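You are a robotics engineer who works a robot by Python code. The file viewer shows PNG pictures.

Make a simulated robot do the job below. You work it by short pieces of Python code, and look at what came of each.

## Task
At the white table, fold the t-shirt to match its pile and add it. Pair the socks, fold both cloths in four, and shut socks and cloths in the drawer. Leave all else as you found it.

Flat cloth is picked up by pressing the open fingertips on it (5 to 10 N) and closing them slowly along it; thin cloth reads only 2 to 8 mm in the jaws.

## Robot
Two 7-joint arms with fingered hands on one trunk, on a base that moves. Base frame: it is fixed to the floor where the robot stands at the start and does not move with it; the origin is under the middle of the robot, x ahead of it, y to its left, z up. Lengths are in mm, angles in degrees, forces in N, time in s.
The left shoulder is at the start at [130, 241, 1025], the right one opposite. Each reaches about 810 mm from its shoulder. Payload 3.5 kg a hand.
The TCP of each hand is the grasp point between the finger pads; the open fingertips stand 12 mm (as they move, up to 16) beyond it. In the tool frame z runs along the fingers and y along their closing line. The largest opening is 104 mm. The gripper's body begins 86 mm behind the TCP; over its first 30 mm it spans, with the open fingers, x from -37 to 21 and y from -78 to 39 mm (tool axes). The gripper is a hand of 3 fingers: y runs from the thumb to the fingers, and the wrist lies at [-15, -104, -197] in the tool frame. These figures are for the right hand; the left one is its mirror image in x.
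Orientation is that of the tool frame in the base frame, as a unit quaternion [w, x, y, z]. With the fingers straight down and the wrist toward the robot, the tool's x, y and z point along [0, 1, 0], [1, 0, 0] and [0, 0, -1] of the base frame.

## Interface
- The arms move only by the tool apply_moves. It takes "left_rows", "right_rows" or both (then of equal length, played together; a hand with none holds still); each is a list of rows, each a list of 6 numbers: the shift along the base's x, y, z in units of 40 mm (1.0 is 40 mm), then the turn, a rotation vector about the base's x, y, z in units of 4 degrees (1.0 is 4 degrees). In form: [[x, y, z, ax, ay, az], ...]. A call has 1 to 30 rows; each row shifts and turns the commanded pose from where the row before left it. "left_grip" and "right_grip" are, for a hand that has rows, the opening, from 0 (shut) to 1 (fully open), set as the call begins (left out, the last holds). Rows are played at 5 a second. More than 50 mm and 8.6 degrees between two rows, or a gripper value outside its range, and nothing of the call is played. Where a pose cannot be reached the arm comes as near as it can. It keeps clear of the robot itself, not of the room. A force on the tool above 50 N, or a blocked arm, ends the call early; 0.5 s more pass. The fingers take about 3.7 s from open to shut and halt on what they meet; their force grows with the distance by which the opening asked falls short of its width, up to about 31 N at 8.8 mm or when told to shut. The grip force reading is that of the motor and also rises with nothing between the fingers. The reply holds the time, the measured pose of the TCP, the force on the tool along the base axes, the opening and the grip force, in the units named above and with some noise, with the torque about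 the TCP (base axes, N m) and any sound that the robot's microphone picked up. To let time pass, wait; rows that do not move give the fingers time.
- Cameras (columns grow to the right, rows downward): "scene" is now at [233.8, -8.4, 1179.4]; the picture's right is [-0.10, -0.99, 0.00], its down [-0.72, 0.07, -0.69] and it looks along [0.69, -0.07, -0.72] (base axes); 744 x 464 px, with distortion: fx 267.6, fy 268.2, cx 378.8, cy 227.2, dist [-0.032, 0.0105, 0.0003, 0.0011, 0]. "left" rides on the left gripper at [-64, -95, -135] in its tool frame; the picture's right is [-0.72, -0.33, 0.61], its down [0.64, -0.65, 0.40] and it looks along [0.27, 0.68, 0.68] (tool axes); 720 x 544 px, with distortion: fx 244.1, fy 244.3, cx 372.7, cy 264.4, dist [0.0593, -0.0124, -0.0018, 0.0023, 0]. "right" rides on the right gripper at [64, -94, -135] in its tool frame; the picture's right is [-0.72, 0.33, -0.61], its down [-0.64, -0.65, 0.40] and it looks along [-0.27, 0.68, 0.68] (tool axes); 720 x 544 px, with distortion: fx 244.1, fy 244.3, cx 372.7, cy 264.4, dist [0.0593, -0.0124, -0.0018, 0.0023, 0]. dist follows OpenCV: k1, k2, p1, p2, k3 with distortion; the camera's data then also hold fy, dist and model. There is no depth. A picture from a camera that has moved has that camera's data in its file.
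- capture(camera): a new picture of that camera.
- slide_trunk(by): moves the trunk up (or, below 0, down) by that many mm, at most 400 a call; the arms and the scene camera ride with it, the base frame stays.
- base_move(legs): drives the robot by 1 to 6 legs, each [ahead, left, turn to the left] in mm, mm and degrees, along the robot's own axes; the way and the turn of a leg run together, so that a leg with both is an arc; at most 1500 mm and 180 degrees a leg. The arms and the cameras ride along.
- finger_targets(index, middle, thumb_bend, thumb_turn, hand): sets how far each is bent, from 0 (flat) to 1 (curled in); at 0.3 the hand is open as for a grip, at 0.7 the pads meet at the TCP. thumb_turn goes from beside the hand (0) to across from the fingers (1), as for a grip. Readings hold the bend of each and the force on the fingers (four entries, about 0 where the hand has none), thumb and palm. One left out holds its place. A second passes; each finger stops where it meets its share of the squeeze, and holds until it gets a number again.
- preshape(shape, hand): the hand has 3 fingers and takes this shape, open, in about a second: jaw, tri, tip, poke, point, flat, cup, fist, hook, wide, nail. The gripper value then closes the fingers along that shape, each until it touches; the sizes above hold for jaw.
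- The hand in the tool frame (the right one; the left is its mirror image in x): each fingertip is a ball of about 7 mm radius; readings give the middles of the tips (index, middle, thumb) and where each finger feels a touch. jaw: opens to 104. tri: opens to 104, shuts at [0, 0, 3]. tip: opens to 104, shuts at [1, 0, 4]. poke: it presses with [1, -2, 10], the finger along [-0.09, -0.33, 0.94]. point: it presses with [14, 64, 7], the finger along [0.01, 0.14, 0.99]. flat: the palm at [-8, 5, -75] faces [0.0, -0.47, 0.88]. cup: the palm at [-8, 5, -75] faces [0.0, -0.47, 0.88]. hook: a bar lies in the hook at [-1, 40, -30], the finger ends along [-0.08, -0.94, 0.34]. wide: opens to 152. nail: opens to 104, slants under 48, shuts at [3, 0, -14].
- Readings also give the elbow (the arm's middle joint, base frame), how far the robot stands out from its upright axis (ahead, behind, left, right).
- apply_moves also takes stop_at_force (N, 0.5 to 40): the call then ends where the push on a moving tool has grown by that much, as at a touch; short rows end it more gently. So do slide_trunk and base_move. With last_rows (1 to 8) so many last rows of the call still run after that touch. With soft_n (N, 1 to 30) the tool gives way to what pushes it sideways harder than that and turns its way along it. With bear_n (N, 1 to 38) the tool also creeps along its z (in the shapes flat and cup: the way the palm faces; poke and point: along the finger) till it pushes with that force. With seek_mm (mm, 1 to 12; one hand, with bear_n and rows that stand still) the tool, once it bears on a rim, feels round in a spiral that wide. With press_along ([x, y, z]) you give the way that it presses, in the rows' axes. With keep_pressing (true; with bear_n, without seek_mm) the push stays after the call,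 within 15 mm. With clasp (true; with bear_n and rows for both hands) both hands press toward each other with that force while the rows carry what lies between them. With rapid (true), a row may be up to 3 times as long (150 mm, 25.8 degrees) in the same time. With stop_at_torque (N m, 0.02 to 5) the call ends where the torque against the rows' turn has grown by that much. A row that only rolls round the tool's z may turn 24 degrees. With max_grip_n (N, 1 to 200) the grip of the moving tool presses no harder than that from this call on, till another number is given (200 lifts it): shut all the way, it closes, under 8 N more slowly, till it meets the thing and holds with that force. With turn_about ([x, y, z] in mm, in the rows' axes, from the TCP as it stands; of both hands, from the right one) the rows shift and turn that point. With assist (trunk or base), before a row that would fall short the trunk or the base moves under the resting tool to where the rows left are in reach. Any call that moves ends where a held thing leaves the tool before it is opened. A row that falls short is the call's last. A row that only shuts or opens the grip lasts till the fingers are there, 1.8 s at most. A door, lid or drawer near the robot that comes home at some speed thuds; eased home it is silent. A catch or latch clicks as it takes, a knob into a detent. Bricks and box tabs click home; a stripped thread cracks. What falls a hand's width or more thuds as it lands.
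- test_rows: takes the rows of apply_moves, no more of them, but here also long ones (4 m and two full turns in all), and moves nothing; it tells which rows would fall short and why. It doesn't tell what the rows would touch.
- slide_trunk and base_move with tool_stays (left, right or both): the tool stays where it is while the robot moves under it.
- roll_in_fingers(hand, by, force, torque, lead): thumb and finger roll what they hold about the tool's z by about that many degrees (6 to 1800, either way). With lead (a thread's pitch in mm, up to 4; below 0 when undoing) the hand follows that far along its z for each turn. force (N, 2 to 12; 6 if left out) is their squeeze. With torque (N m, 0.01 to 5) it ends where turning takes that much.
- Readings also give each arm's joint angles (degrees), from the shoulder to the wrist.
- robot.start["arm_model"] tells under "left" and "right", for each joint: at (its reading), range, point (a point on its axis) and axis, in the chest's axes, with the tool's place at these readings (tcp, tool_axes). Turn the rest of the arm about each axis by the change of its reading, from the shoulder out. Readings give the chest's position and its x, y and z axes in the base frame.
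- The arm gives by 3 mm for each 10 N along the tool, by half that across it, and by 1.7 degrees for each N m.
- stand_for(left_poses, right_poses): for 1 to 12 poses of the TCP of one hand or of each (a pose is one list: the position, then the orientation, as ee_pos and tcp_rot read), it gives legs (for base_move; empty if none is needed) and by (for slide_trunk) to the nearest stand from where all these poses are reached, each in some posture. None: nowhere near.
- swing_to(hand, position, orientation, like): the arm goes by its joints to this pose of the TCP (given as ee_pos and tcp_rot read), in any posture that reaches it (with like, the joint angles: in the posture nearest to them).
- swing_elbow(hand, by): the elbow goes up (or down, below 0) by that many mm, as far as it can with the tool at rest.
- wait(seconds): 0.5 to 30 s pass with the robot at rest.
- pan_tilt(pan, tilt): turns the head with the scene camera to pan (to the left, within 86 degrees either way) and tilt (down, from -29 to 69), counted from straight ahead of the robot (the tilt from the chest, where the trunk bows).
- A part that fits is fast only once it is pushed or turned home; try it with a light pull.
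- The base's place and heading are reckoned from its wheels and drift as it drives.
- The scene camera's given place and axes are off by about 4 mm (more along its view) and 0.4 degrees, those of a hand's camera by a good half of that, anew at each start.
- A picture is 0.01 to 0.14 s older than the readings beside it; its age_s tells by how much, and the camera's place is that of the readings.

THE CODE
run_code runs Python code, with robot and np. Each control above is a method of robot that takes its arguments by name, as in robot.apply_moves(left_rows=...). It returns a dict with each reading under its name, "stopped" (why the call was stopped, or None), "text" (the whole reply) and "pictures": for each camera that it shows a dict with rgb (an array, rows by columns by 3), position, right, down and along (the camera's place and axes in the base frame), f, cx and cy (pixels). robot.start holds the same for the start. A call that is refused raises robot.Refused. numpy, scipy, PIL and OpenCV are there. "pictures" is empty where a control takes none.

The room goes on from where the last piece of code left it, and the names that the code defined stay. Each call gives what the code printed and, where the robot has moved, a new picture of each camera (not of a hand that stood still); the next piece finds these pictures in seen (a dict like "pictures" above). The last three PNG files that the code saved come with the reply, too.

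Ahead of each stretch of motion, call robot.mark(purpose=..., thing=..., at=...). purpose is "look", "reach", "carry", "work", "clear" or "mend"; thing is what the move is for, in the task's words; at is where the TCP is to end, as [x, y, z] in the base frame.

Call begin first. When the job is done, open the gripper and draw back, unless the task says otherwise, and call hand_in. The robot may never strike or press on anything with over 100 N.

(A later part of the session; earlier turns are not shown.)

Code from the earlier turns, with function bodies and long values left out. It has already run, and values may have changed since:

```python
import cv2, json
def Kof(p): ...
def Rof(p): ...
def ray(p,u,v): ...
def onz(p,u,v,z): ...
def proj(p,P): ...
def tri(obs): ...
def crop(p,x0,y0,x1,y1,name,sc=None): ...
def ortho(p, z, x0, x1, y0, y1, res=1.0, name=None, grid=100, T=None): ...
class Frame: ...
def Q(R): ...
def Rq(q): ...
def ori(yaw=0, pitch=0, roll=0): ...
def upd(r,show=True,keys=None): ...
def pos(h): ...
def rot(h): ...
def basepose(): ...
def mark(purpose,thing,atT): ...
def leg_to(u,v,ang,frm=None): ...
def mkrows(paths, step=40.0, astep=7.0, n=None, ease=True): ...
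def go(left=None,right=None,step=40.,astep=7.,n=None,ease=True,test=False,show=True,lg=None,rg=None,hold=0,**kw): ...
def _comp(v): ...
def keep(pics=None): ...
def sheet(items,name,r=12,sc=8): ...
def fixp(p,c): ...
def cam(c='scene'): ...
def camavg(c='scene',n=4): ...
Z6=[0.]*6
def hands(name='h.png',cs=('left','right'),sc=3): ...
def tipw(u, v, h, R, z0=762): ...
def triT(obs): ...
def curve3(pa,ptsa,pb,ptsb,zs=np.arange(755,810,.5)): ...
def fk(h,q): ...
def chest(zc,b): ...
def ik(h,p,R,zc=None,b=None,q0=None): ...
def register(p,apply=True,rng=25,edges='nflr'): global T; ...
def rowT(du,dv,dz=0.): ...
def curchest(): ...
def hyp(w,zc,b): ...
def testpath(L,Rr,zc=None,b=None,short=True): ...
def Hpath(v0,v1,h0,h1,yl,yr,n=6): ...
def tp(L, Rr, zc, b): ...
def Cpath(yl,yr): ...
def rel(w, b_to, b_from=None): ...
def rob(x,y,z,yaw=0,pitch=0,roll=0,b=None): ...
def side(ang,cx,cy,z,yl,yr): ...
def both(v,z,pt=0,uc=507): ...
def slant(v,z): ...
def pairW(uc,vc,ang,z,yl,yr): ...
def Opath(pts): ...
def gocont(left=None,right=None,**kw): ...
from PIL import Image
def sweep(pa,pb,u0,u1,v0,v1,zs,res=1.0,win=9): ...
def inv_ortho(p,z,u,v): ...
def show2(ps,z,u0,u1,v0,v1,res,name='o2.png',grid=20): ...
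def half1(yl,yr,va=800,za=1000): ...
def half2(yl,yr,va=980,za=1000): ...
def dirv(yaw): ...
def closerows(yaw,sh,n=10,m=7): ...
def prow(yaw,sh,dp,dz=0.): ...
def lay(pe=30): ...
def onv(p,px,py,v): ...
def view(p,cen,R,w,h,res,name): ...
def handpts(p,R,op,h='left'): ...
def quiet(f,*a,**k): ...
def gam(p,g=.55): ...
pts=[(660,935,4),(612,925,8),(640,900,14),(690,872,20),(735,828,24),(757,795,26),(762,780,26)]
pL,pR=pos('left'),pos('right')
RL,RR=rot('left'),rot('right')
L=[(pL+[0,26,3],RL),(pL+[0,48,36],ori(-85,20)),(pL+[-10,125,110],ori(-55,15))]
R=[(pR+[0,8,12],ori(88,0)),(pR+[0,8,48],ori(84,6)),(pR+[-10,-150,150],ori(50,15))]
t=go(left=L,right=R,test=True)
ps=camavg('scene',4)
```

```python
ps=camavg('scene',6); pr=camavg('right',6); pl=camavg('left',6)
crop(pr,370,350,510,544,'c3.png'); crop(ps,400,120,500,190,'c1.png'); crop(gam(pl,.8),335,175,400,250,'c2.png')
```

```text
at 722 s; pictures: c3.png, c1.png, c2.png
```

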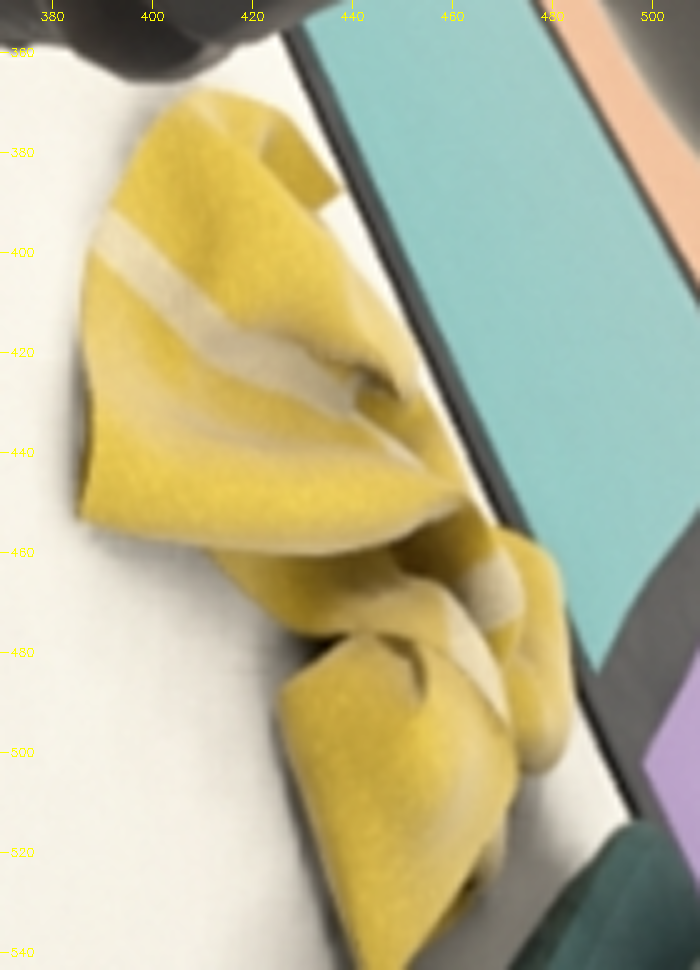

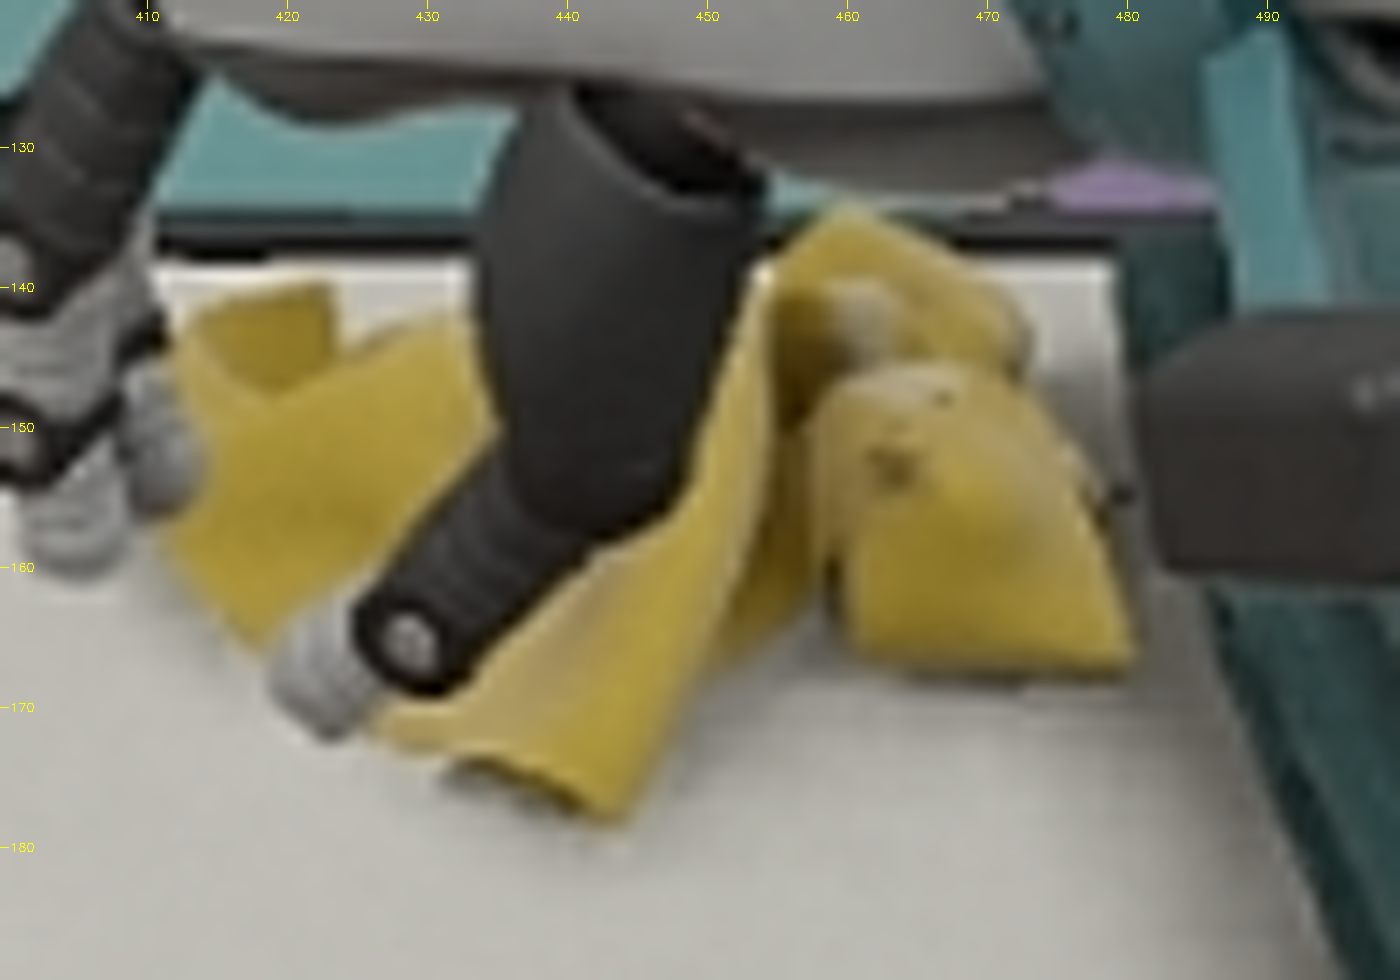

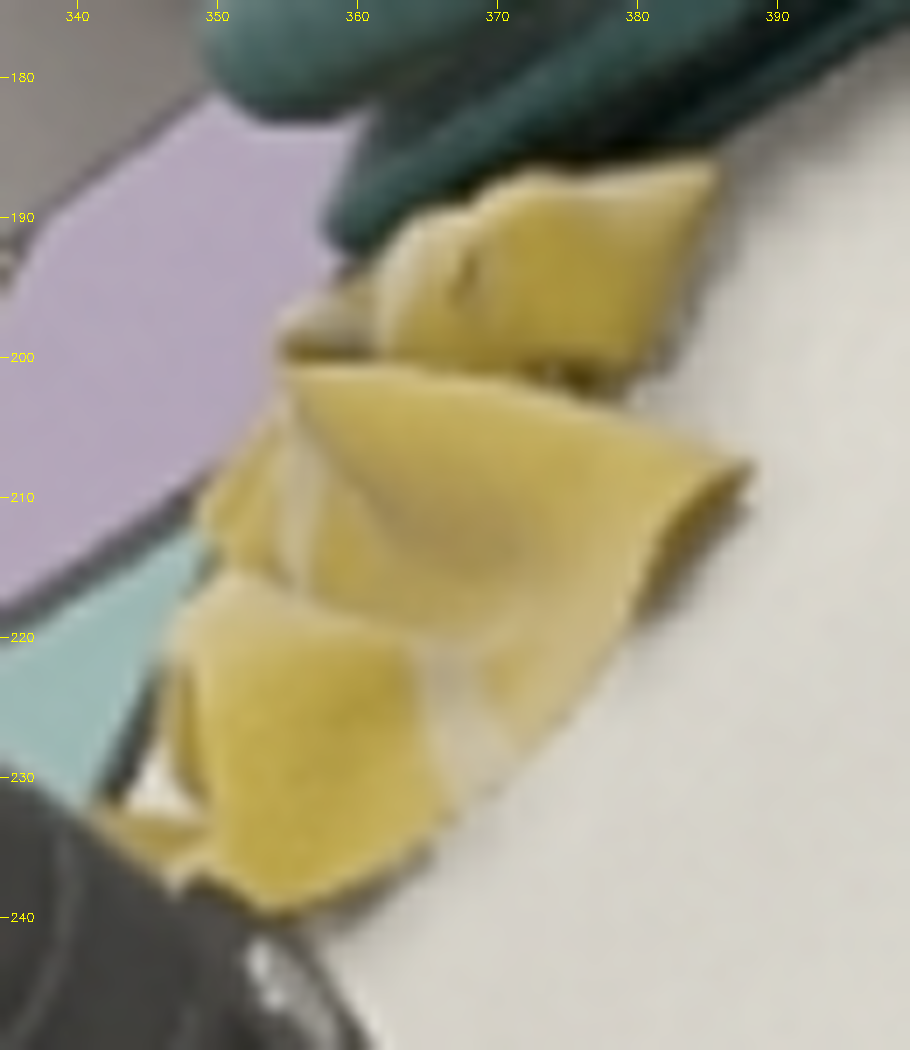

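```python
print('corner',triT([(pr,437.5,387),(ps,423,139.7),(pl,341.5,232.5)]),triT([(pr,437.5,387),(ps,423,139.7)]))
print('flap top',triT([(pr,425,372),(ps,415,141)]),'flap low',triT([(pr,432,392),(ps,423.5,145)]))
print('near fold',triT([(pr,386,453),(ps,444,178),(pl,388,208)]))
print('right corner',triT([(ps,480.5,166.5),(pl,385.5,186.5)]))
print('peak',triT([(pr,462,449),(pl,354.5,201)]))
for o in [(0,45,25),(10,45,25),(10,35,30),(0,55,30),(20,40,10),(0,30,30)]:
    R=ori(*o); G=np.array([655,570,785.])
    t=quiet(go,right=[(G+[-90,0,80],R),(G+[-10,0,30],R),(G,R)],test=True); hp=handpts(G,R,.3,'right')
    print(o,t['text'].split('\n')[0][:170],{k:hp[k] for k in('index','thumb','cam','wrist')})
```

```text
corner (array([649.3, 554. , 786.4]), [1.2, 1.0, 0.6]) (array([637.4, 555.2, 794.1]), [0.4, 0.4])
flap top (array([611.2, 582. , 802.9]), [2.8, 2.8]) flap low (array([637.5, 551.5, 778. ]), [1.8, 1.8])
near fold (array([505. , 510.7, 762.1]), [0.7, 0.9, 0.2])
right corner (array([546.8, 403.5, 768.5]), [0.5, 0.5])
peak (array([602. , 476.2, 811.3]), [0.4, 0.4])
(0, 45, 25) right hand would fall short: row 11, 12, 13 (row 11: the arm is stretched; short by 36.0 mm and 0.0 degrees; the last pose is in reach with the trunk moved by -100.0 mm;  {'index': [672.0, 577.0, 800.0], 'thumb': [641.0, 571.0, 767.0], 'cam': [482.0, 571.0, 823.0], 'wrist': [460.0, 473.0, 833.0]}
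(10, 45, 25) right hand would fall short: row 9, 10, 11, 12 (row 9: the arm is stretched; short by 17.0 mm and 0.0 degrees; the last pose is in reach with the trunk moved by -150.0 mm {'index': [670.0, 580.0, 800.0], 'thumb': [641.0, 569.0, 767.0], 'cam': [485.0, 541.0, 823.0], 'wrist': [479.0, 441.0, 833.0]}
(10, 35, 30) right hand would fall short: row 9, 10, 11, 12 (row 9: the arm is stretched; short by 32.0 mm and 0.0 degrees; the last pose is in reach with the trunk moved by -150.0 mm {'index': [672.0, 580.0, 798.0], 'thumb': [638.0, 569.0, 770.0], 'cam': [496.0, 530.0, 852.0], 'wrist': [498.0, 429.0, 859.0]}
(0, 55, 30) right hand would fall short: row 11, 12, 13, 14 (row 11: the arm is stretched; short by 16.0 mm and 0.0 degrees; the last pose is in reach with the trunk moved by -150.0  {'index': [668.0, 577.0, 803.0], 'thumb': [644.0, 572.0, 765.0], 'cam': [479.0, 558.0, 793.0], 'wrist': [462.0, 459.0, 793.0]}
(20, 40, 10) right hand would fall short: row 8, 9, 10, 11 (row 8: the arm is stretched; short by 8.0 mm and 0.0 degrees; the last pose is in reach with the trunk moved by -150.0 mm;  {'index': [671.0, 583.0, 797.0], 'thumb': [640.0, 565.0, 768.0], 'cam': [486.0, 551.0, 834.0], 'wrist': [481.0, 455.0, 865.0]}
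(0, 30, 30) right hand would fall short: row 10, 11, 12, 13 (row 10: the arm is stretched; short by 18.0 mm and 0.0 degrees; the last pose is in reach with the trunk moved by -150.0  {'index': [675.0, 577.0, 796.0], 'thumb': [637.0, 572.0, 771.0], 'cam': [498.0, 558.0, 866.0], 'wrist': [483.0, 459.0, 874.0]}
at 722 s; pictures: scene
```

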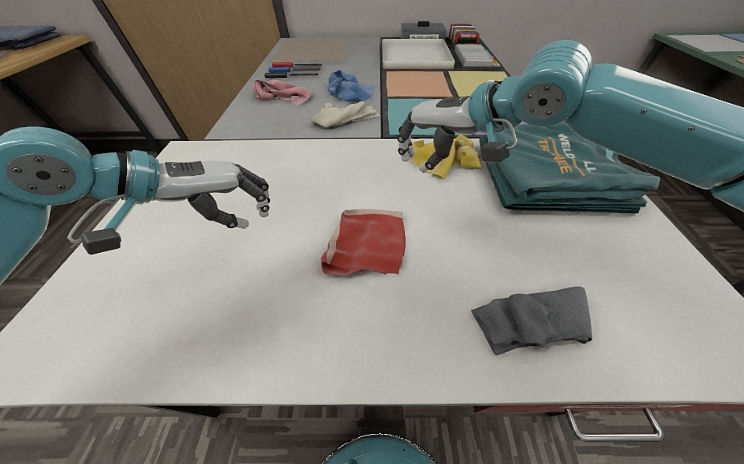

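```python
O=ori(15,24)
W=[(np.array([480,560,850.]),ori(25,22)),(np.array([530,535,805.]),O),(np.array([533,535,780.]),O)]
t=go(right=W+[(np.array([300,540,775.]),ori(15,10))],test=True)
if 'every row is in reach' in t['text']:
    mark('reach','yellow cloth',W[-1][0])
    go(right=W,step=32,rg=.12,show=False)
    r=upd(robot.apply_moves(right_rows=[Z6]*3,bear_n=4))
    mark('work','yellow cloth',[320,543,773])
    r=upd(robot.apply_moves(right_rows=[rowT(-12,1.5)]+[rowT(-24,.8)]*8+[rowT(-12,0)],bear_n=4))
    ps=camavg('scene',4); crop(ps,390,140,520,260,'c1.png')
```

```text
TEST 18 every row is in reach
right fingertips at the last pose, as now bent (base frame): [[774.0, 124.0, 775.0], [783.0, 109.0, 775.0], [747.0, 100.0, 769.0]]
t 725.5 stopped: None
  left T [251.7 897.1 897.3] F [-0.4, -0.9, -0.9] gap 23.4 gf 0.2 elb [ -32. 1174.  942.] q [43.1, 56.6, -17.8, 121.1, 83.5, -66.3, -14.3]
  right T [533.4 535.2 778.6] F [-0.7, -0.7, 2.2] gap 13.3 gf 0.1 elb [120. 355. 965.] q [78.9, 22.4, -73.4, 56.1, 32.4, -26.6, 40.1]
  > left_mean force: [-0.28, -0.98, -0.95]
  > right_mean force: [-1.17, -0.43, 1.07]
  > right joints allow a turn about the tool's z of: [70.0, -10.0]
t 728.1 stopped: None
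  left T [250.6 897.6 897.5] F [-0.7, -0.9, -1.3] gap 23.4 gf 0.1 elb [ -32. 1174.  942.] q [43.1, 56.5, -17.8, 121.1, 83.5, -66.2, -14.3]
  right T [333.5 546.9 772.8] F [5.3, 1.9, 30.9] gap 14.4 gf 0.1 elb [  7. 255. 901.] q [51.1, 43.7, -61.3, 115.5, 1.0, -54.1, 61.7]
  > right joints allow a turn about the tool's z of: [130.0, -50.0]
at 728 s; pictures: scene, right, c1.png
```

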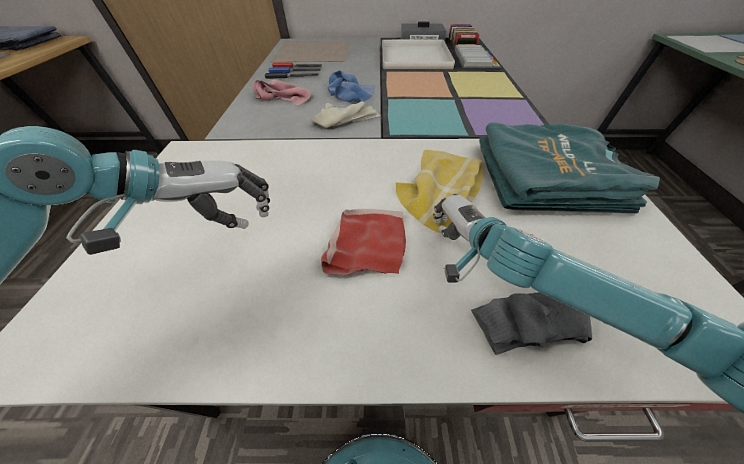

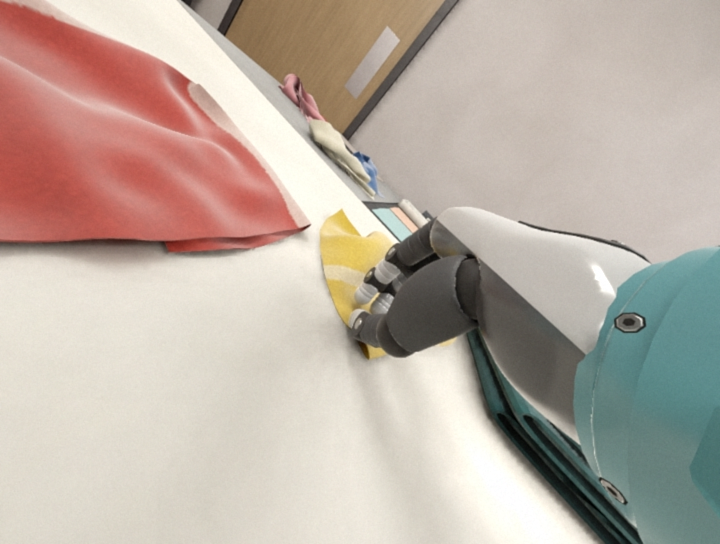

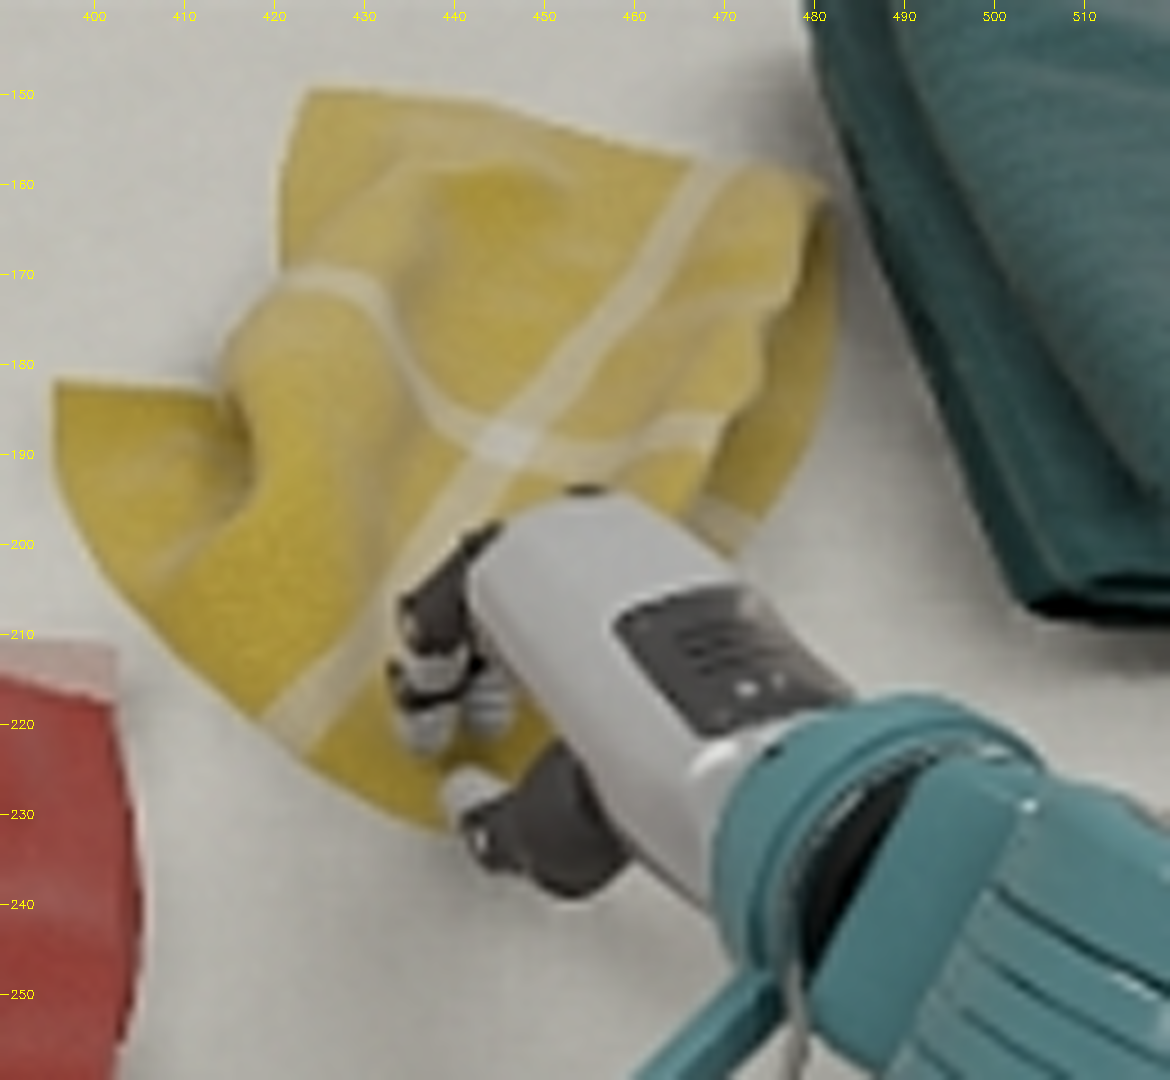

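```python
mark('clear','yellow cloth',[300,500,870])
gocont(right=[(pos('right')+[0,0,30],rot('right')),(np.array([300,505,880.]),ori(25,15))],step=26,rg=.3)
ps=camavg('scene',5); pr=camavg('right',4); pl=camavg('left',4)
show2([ps],764,290,650,380,700,.35,'o.png',grid=50); crop(pr,270,170,520,420,'c3.png')
```

```text
t 730.0 stopped: None
  left T [251.8 897.3 897.2] F [-0.4, -0.8, -0.9] gap 23.4 gf 0.0 elb [ -32. 1174.  942.] q [43.1, 56.6, -17.7, 121.2, 83.5, -66.2, -14.3]
  right T [295.  503.6 860.5] F [0.1, 0.3, -0.6] gap 30.6 gf 0.0 elb [  7. 203. 985.] q [67.5, 57.9, -57.8, 125.3, 43.9, -60.1, 40.9]
  > right joints allow a turn about the tool's z of: [120.0, -210.0]
at 730 s; pictures: scene, right, o.png, c3.png
```

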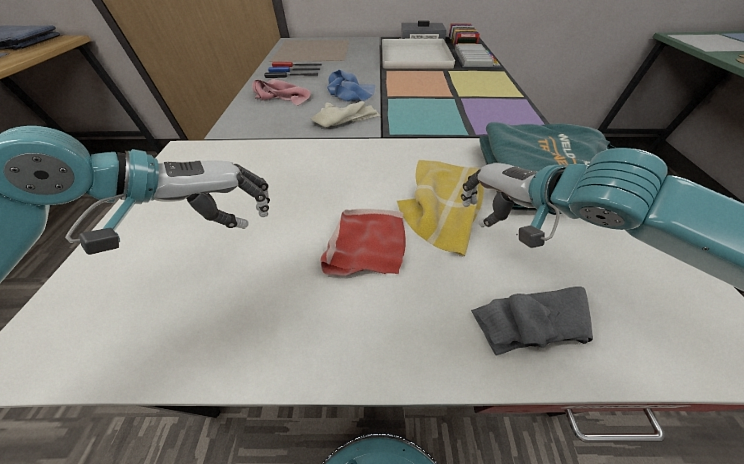

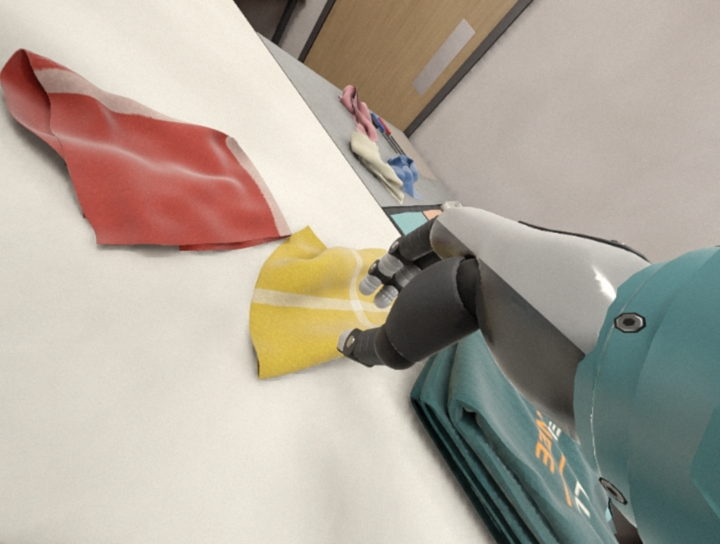

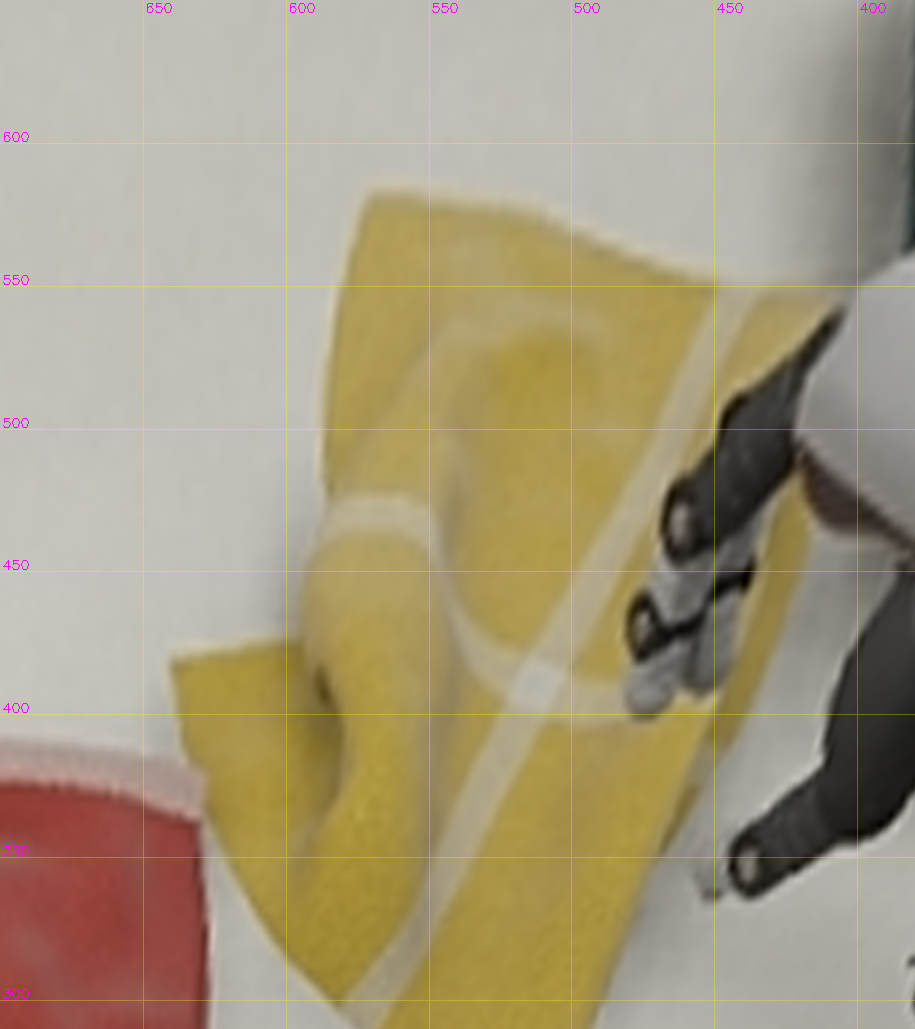

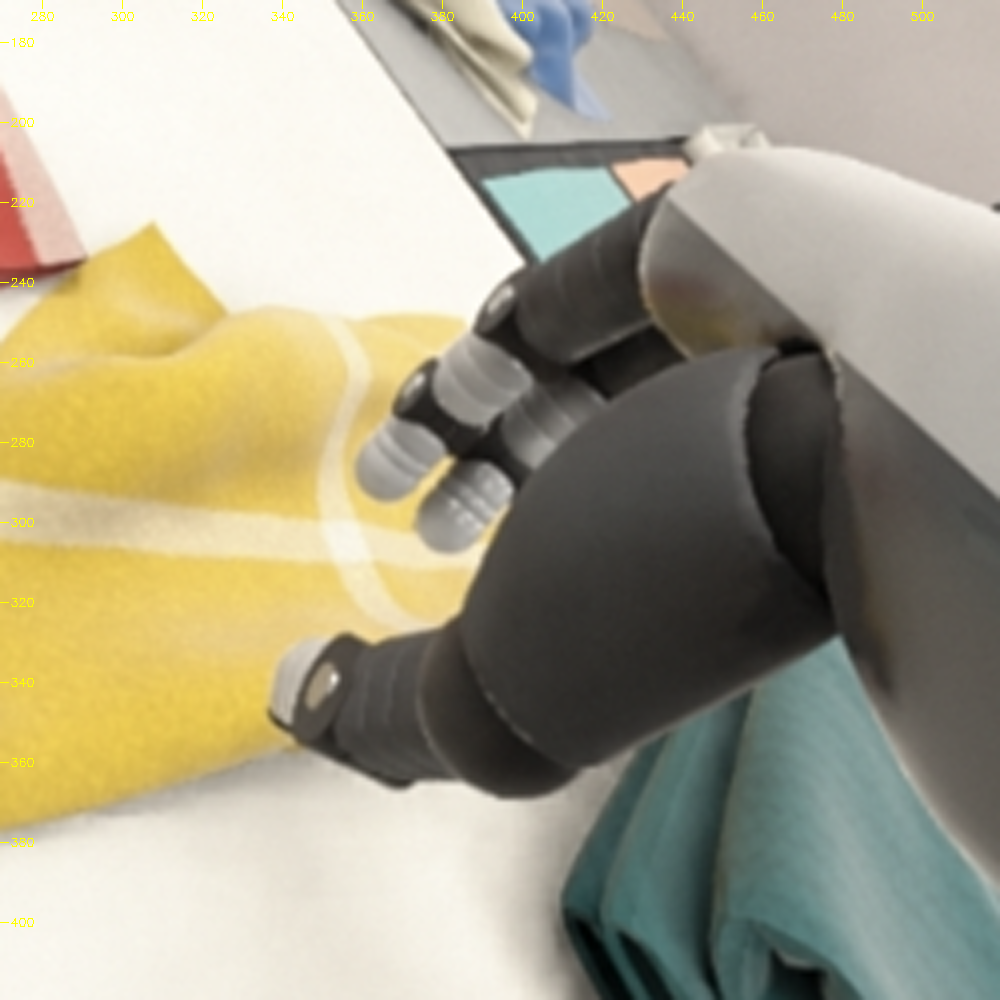

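```python
crop(pl,345,170,470,270,'c2.png'); crop(ps,385,150,490,262,'c1.png')
print('P',triT([(ps,397.5,200.5),(pr,307.5,225)]))
for o in [(80,0,-30),(80,0,-40),(70,0,-30),(60,0,-30),(45,0,-20),(80,0,-20)]:
    R=ori(*o); G=np.array([560,546.5,773.])
    t=quiet(go,right=[(G+[-90,0,80],R),(G+[0,0,30],R),(G,R)],test=True); hp=handpts(G,R,.3,'right')
    print(o,t['text'].split('\n')[0][:170],{k:hp[k] for k in('index','middle','thumb','cam','wrist')})
for o in [(8,0,0),(0,0,0),(-10,0,0),(0,15,0),(-20,10,0)]:
    R=ori(*o); G=np.array([395,620,778.])
    t=quiet(go,left=[(G+[-30,50,70],R),(G+[0,0,30],R),(G,R)],test=True); print(o,t['text'].split('\n')[0][:200])
```

```text
P (array([411.5, 638.6, 771.9]), [0.4, 0.4])
(80, 0, -30) right hand would fall short: row 13, 14, 15 (row 13: the arm is stretched; short by 22.0 mm and 0.0 degrees; the last pose is in reach with the trunk moved by -150.0 mm;  {'index': [561.0, 569.0, 767.0], 'middle': [575.0, 567.0, 775.0], 'thumb': [558.0, 524.0, 770.0], 'cam': [422.0, 474.0, 858.0], 'wrist': [458.0, 459.0, 951.0]}
(80, 0, -40) right hand would fall short: row 15, 16 (row 15: the arm is stretched; short by 12.0 mm and 0.0 degrees; the last pose is in reach with the trunk moved by -100.0 mm; with {'index': [562.0, 569.0, 766.0], 'middle': [575.0, 567.0, 777.0], 'thumb': [558.0, 524.0, 771.0], 'cam': [410.0, 477.0, 835.0], 'wrist': [429.0, 464.0, 934.0]}
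(70, 0, -30) right hand would fall short: row 11, 12, 13 (row 11: the arm is stretched; short by 6.0 mm and 0.0 degrees; the last pose is in reach with the trunk moved by -150.0 mm; w {'index': [565.0, 569.0, 767.0], 'middle': [579.0, 564.0, 775.0], 'thumb': [554.0, 525.0, 770.0], 'cam': [412.0, 499.0, 858.0], 'wrist': [444.0, 478.0, 951.0]}
(60, 0, -30) right hand would fall short: row 11, 12 (row 11: the arm is stretched; short by 18.0 mm and 0.0 degrees; the last pose is in reach with the trunk moved by -100.0 mm; with {'index': [569.0, 568.0, 767.0], 'middle': [581.0, 560.0, 775.0], 'thumb': [550.0, 526.0, 770.0], 'cam': [406.0, 526.0, 858.0], 'wrist': [434.0, 499.0, 951.0]}
(45, 0, -20) right hand would fall short: row 8, 9, 10 (row 8: the arm is stretched; short by 15.0 mm and 0.0 degrees; the last pose is in reach with the trunk moved by -150.0 mm; wit {'index': [573.0, 566.0, 767.0], 'middle': [584.0, 554.0, 773.0], 'thumb': [545.0, 530.0, 770.0], 'cam': [418.0, 554.0, 878.0], 'wrist': [449.0, 511.0, 963.0]}
(80, 0, -20) right hand would fall short: row 11, 12, 13, 14 (row 11: the arm is stretched; short by 11.0 mm and 0.0 degrees; the last pose is in reach with the trunk moved by -150.0  {'index': [560.0, 569.0, 767.0], 'middle': [575.0, 567.0, 773.0], 'thumb': [557.0, 524.0, 770.0], 'cam': [439.0, 471.0, 878.0], 'wrist': [489.0, 453.0, 963.0]}
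(8, 0, 0) every row is in reach
(0, 0, 0) every row is in reach
(-10, 0, 0) every row is in reach
(0, 15, 0) every row is in reach
(-20, 10, 0) every row is in reach
at 730 s; pictures: scene, c2.png, c1.png
```

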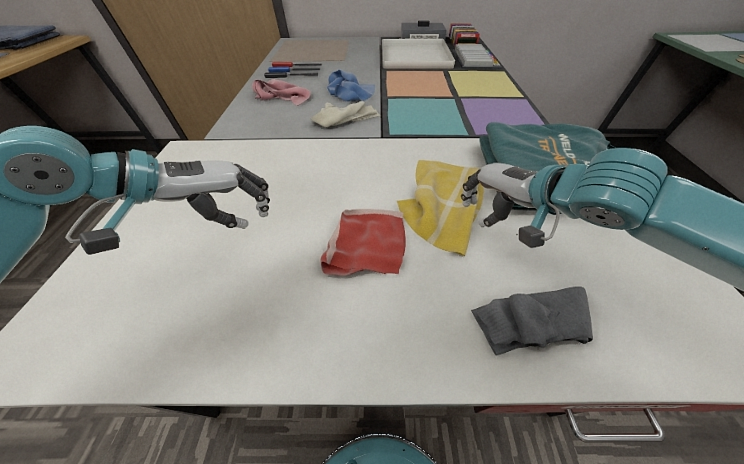

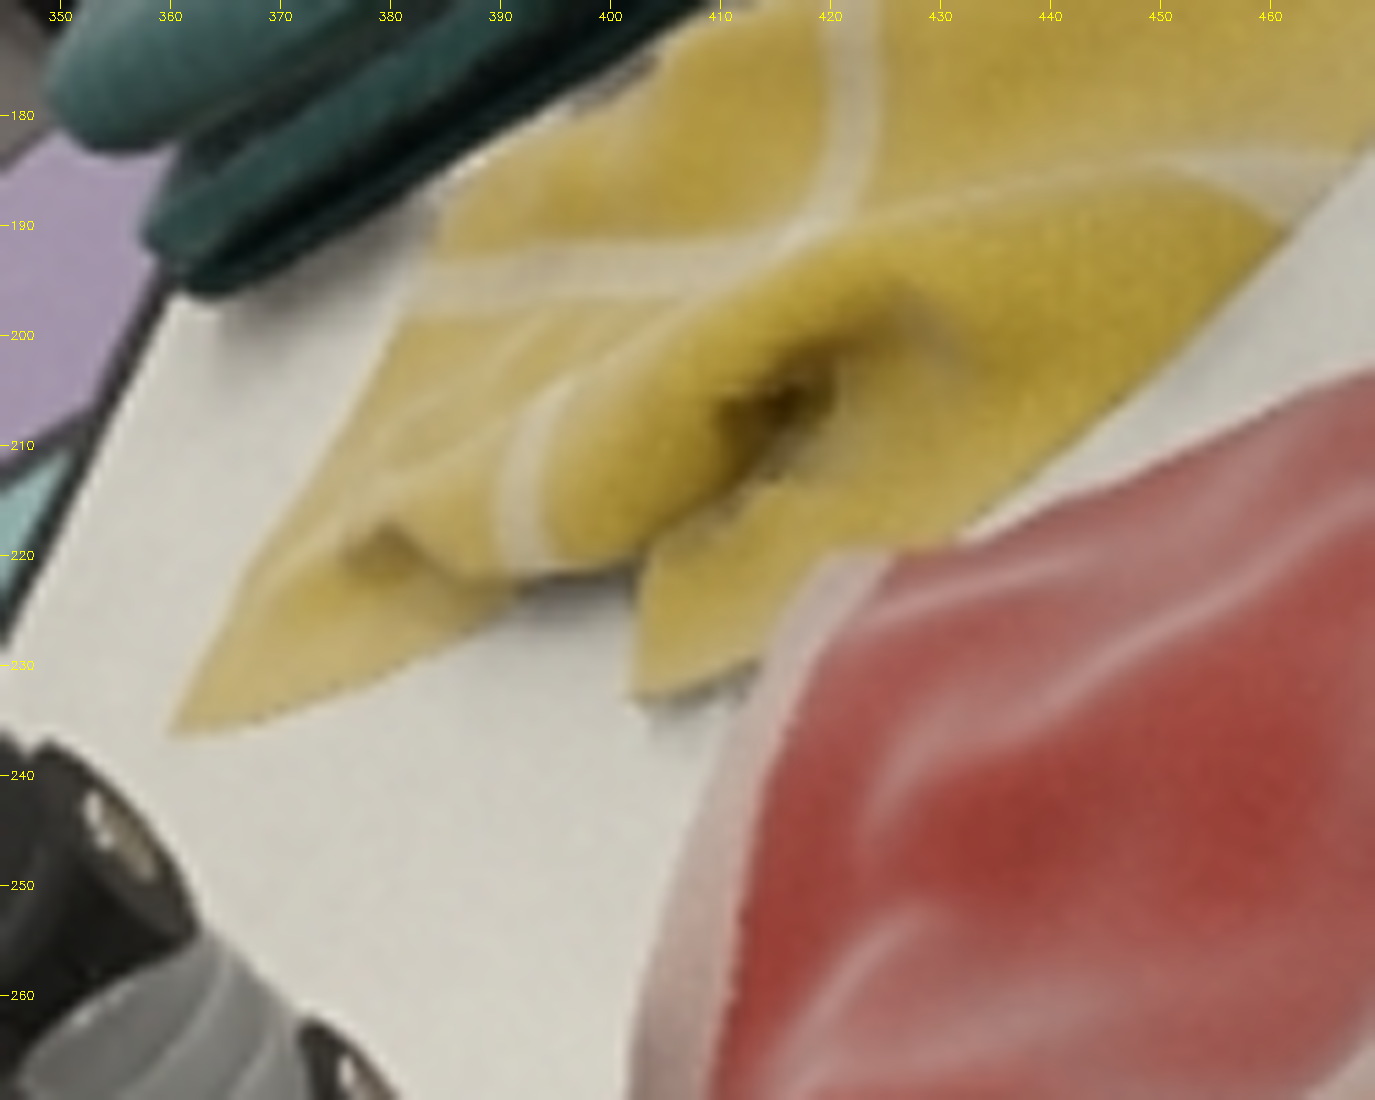

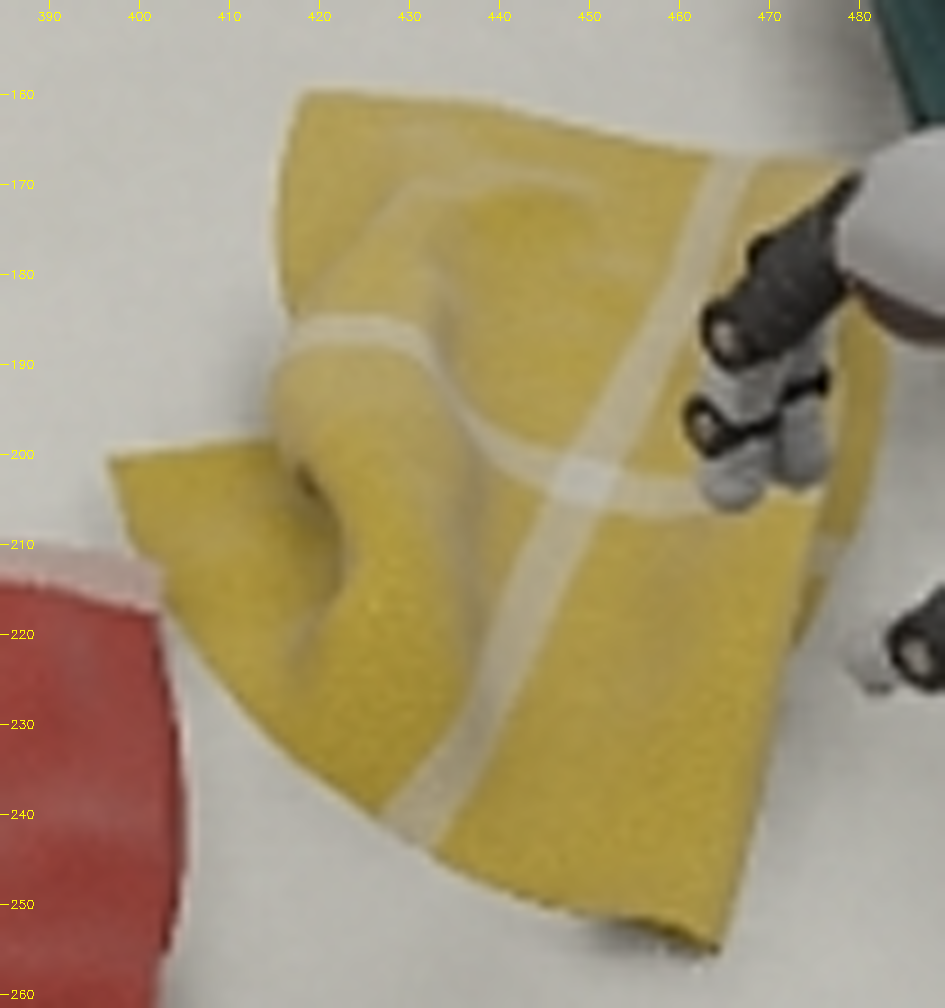

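```python
b=basepose()
for zc in (1015,990):
  for o in [(75,0,-20),(75,0,-10),(60,0,-15),(45,0,0),(75,0,0)]:
    for yl in (20,):
        Lp=[(np.array([380,630,830.]),ori(yl-10,0)),(np.array([388,616,773.]),ori(yl,0))]
        Rp=[(np.array([540,540,830.]),ori(*o)),(np.array([560,546.5,773.]),ori(*o))]
        print(zc,o,yl,quiet(tp,Lp,Rp,zc,b))
```

```text
1015 (75, 0, -20) 20 [('right', 'row 3 ', 'the arm is stretched', '51.0')]
1015 (75, 0, -10) 20 [('right', 'row 2, 3 ', 'the arm is stretched', '31.0')]
1015 (60, 0, -15) 20 [('right', 'row 3 ', 'the arm is stretched', '38.0')]
1015 (45, 0, 0) 20 [('right', 'row 2, 3 ', 'the arm is stretched', '15.0')]
1015 (75, 0, 0) 20 [('right', 'row 2, 3 ', 'the arm is stretched', '58.0')]
990 (75, 0, -20) 20 [('right', 'row 3 ', 'the arm is stretched', '28.0')]
990 (75, 0, -10) 20 [('right', 'row 2, 3 ', 'the arm is stretched', '24.0')]
990 (60, 0, -15) 20 [('right', 'row 3 ', 'the arm is stretched', '11.0')]
990 (45, 0, 0) 20 [('right', 'row 2, 3 ', 'the arm is stretched', '7.0')]
990 (75, 0, 0) 20 [('right', 'row 2, 3 ', 'the arm is stretched', '52.0')]
at 730 s; pictures: scene
```

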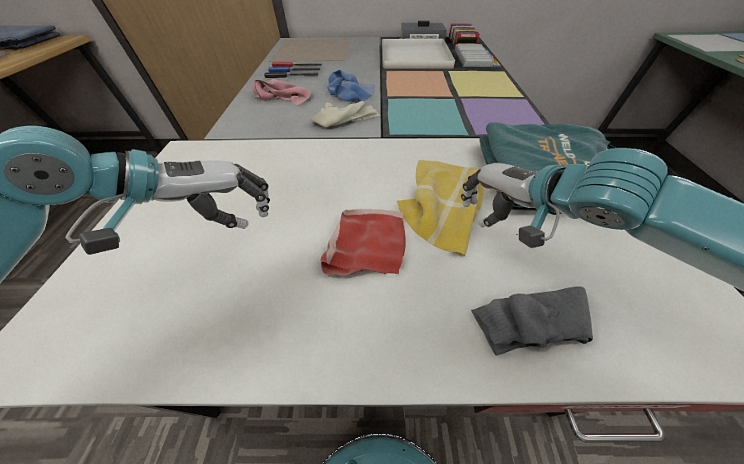

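```python
O=ori(20,0)
mark('work','yellow cloth',[262,508,773])
go(right=[(np.array([325,535,815.]),O),(np.array([328,538,778.]),O)],step=24,show=False)
r=upd(robot.apply_moves(right_rows=[Z6]*3,bear_n=3.5),False)
r=upd(robot.apply_moves(right_rows=[rowT(-11,-5)]*6+[Z6],bear_n=3.5))
mark('reach','yellow cloth',[470,500,830])
gocont(right=[(pos('right')+[0,0,35],O),(np.array([380,490,870.]),ori(45,0,-8)),(np.array([470,490,850.]),ori(70,0,-15))],step=34,astep=8)
ps=camavg('scene',5); pr=camavg('right',4); pl=camavg('left',4)
show2([ps],764,180,570,370,680,.4,'o.png',grid=50); show2([pr],763,420,560,450,600,.2,'o2.png',grid=10)
```

```text
t 734.3 stopped: None
  left T [251.5 897.2 897. ] F [-0.1, -0.8, -1.1] gap 23.4 gf 0.1 elb [ -33. 1174.  943.] q [43.0, 56.6, -17.8, 121.1, 83.5, -66.2, -14.4]
  right T [262.4 507.1 772.6] F [0.6, -0.1, 3.5] gap 32.8 gf 0.2 elb [ 17. 223. 956.] q [63.1, 52.2, -64.3, 121.6, 39.4, -68.3, 45.9]
  > right joints allow a turn about the tool's z of: [120.0, -210.0]
t 736.8 stopped: None
  left T [251.6 897.  897.2] F [-1.0, -0.8, -1.2] gap 23.4 gf 0.1 elb [ -32. 1174.  943.] q [43.0, 56.6, -17.8, 121.1, 83.4, -66.2, -14.3]
  right T [469.1 490.2 848.7] F [0.3, -2.1, -1.1] gap 30.6 gf 0.0 elb [ 129.  338. 1013.] q [87.1, 25.3, -57.5, 51.2, 84.0, -65.6, -58.9]
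  > right joints allow a turn about the tool's z of: [160.0, -10.0]
at 737 s; pictures: scene, right, o.png, o2.png
```

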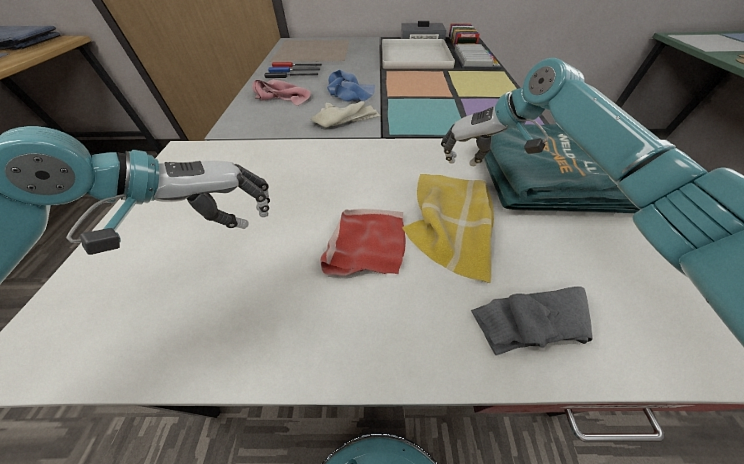

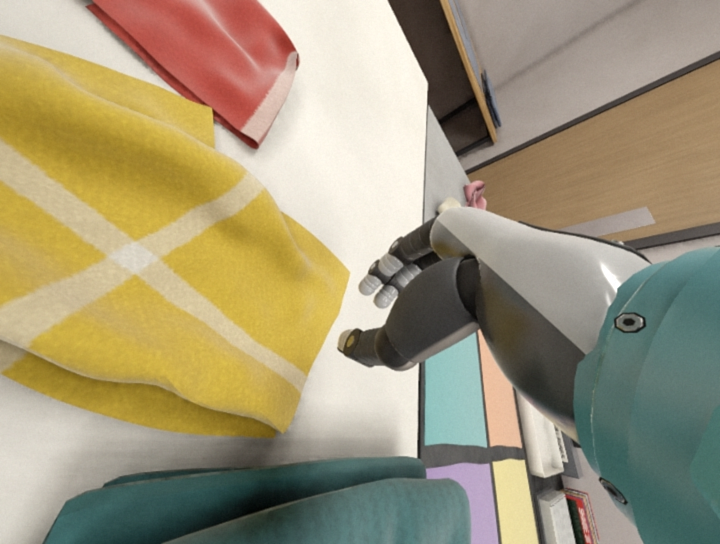

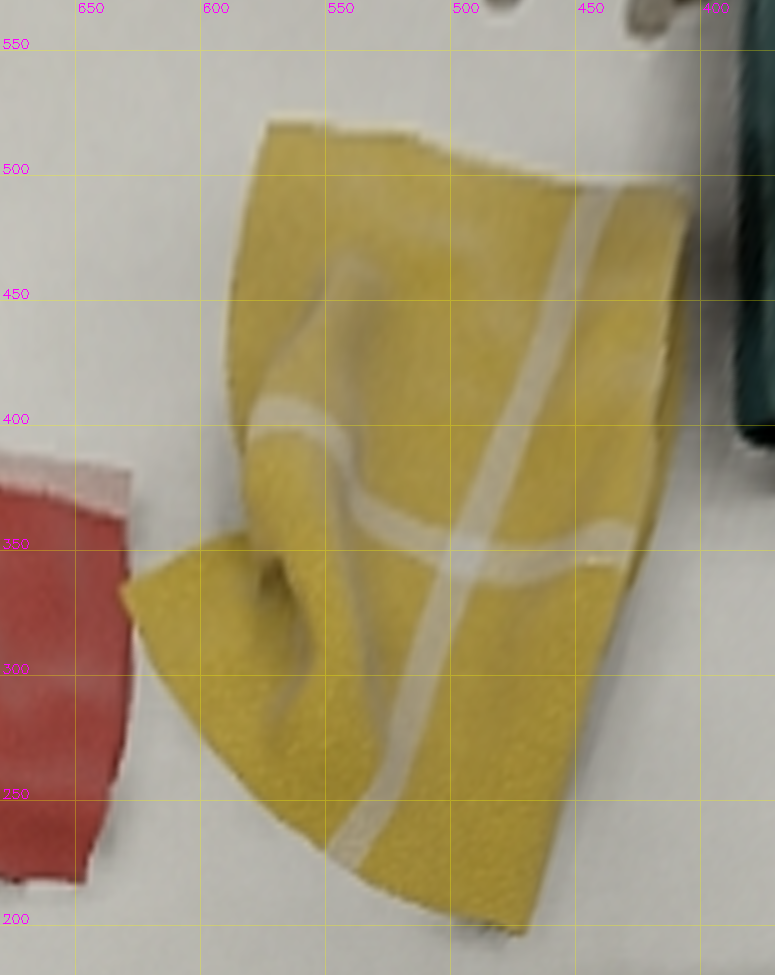

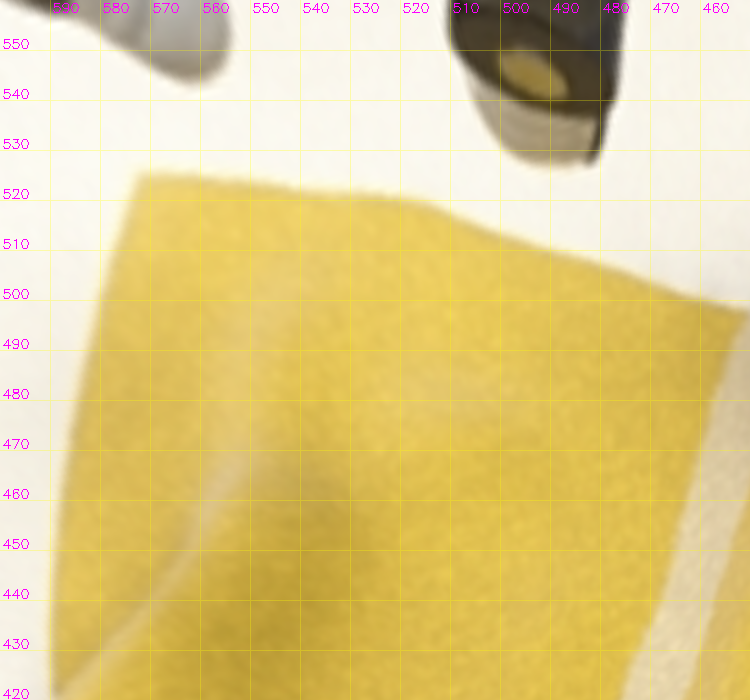

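```python
ps=camavg('scene',4)
show2([ps],765,150,600,350,850,1.0,'a.png',grid=50)
print(pos('left'),pos('right'),basepose())
import inspect
```

```text
[251.58458518 896.98504654 897.2       ] [469.12098443 490.23823954 848.7       ] [-2.51776650e+02  6.85797057e+02 -5.79451227e-01]
at 737 s; pictures: a.png
```

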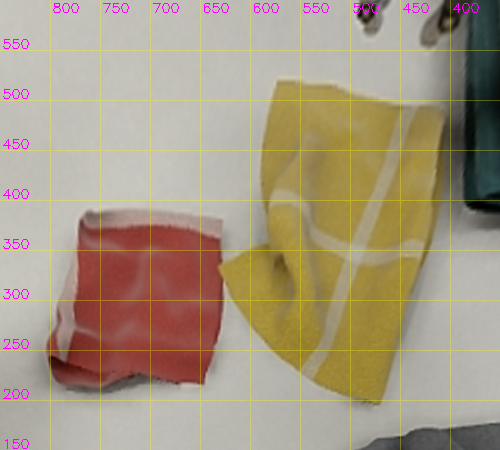

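```python
Image.fromarray(cv2.resize(ps['rgb'],None,fx=2,fy=2,interpolation=cv2.INTER_CUBIC)).save('s.png')
pl=cam('left');pr=cam('right')
Image.fromarray(np.hstack([pl['rgb'],pr['rgb']])).save('h.png')
show2([ps,pl,pr],765,150,600,350,850,1.0,'a.png',grid=50)
```

```text
at 737 s; pictures: s.png, h.png, a.png
```

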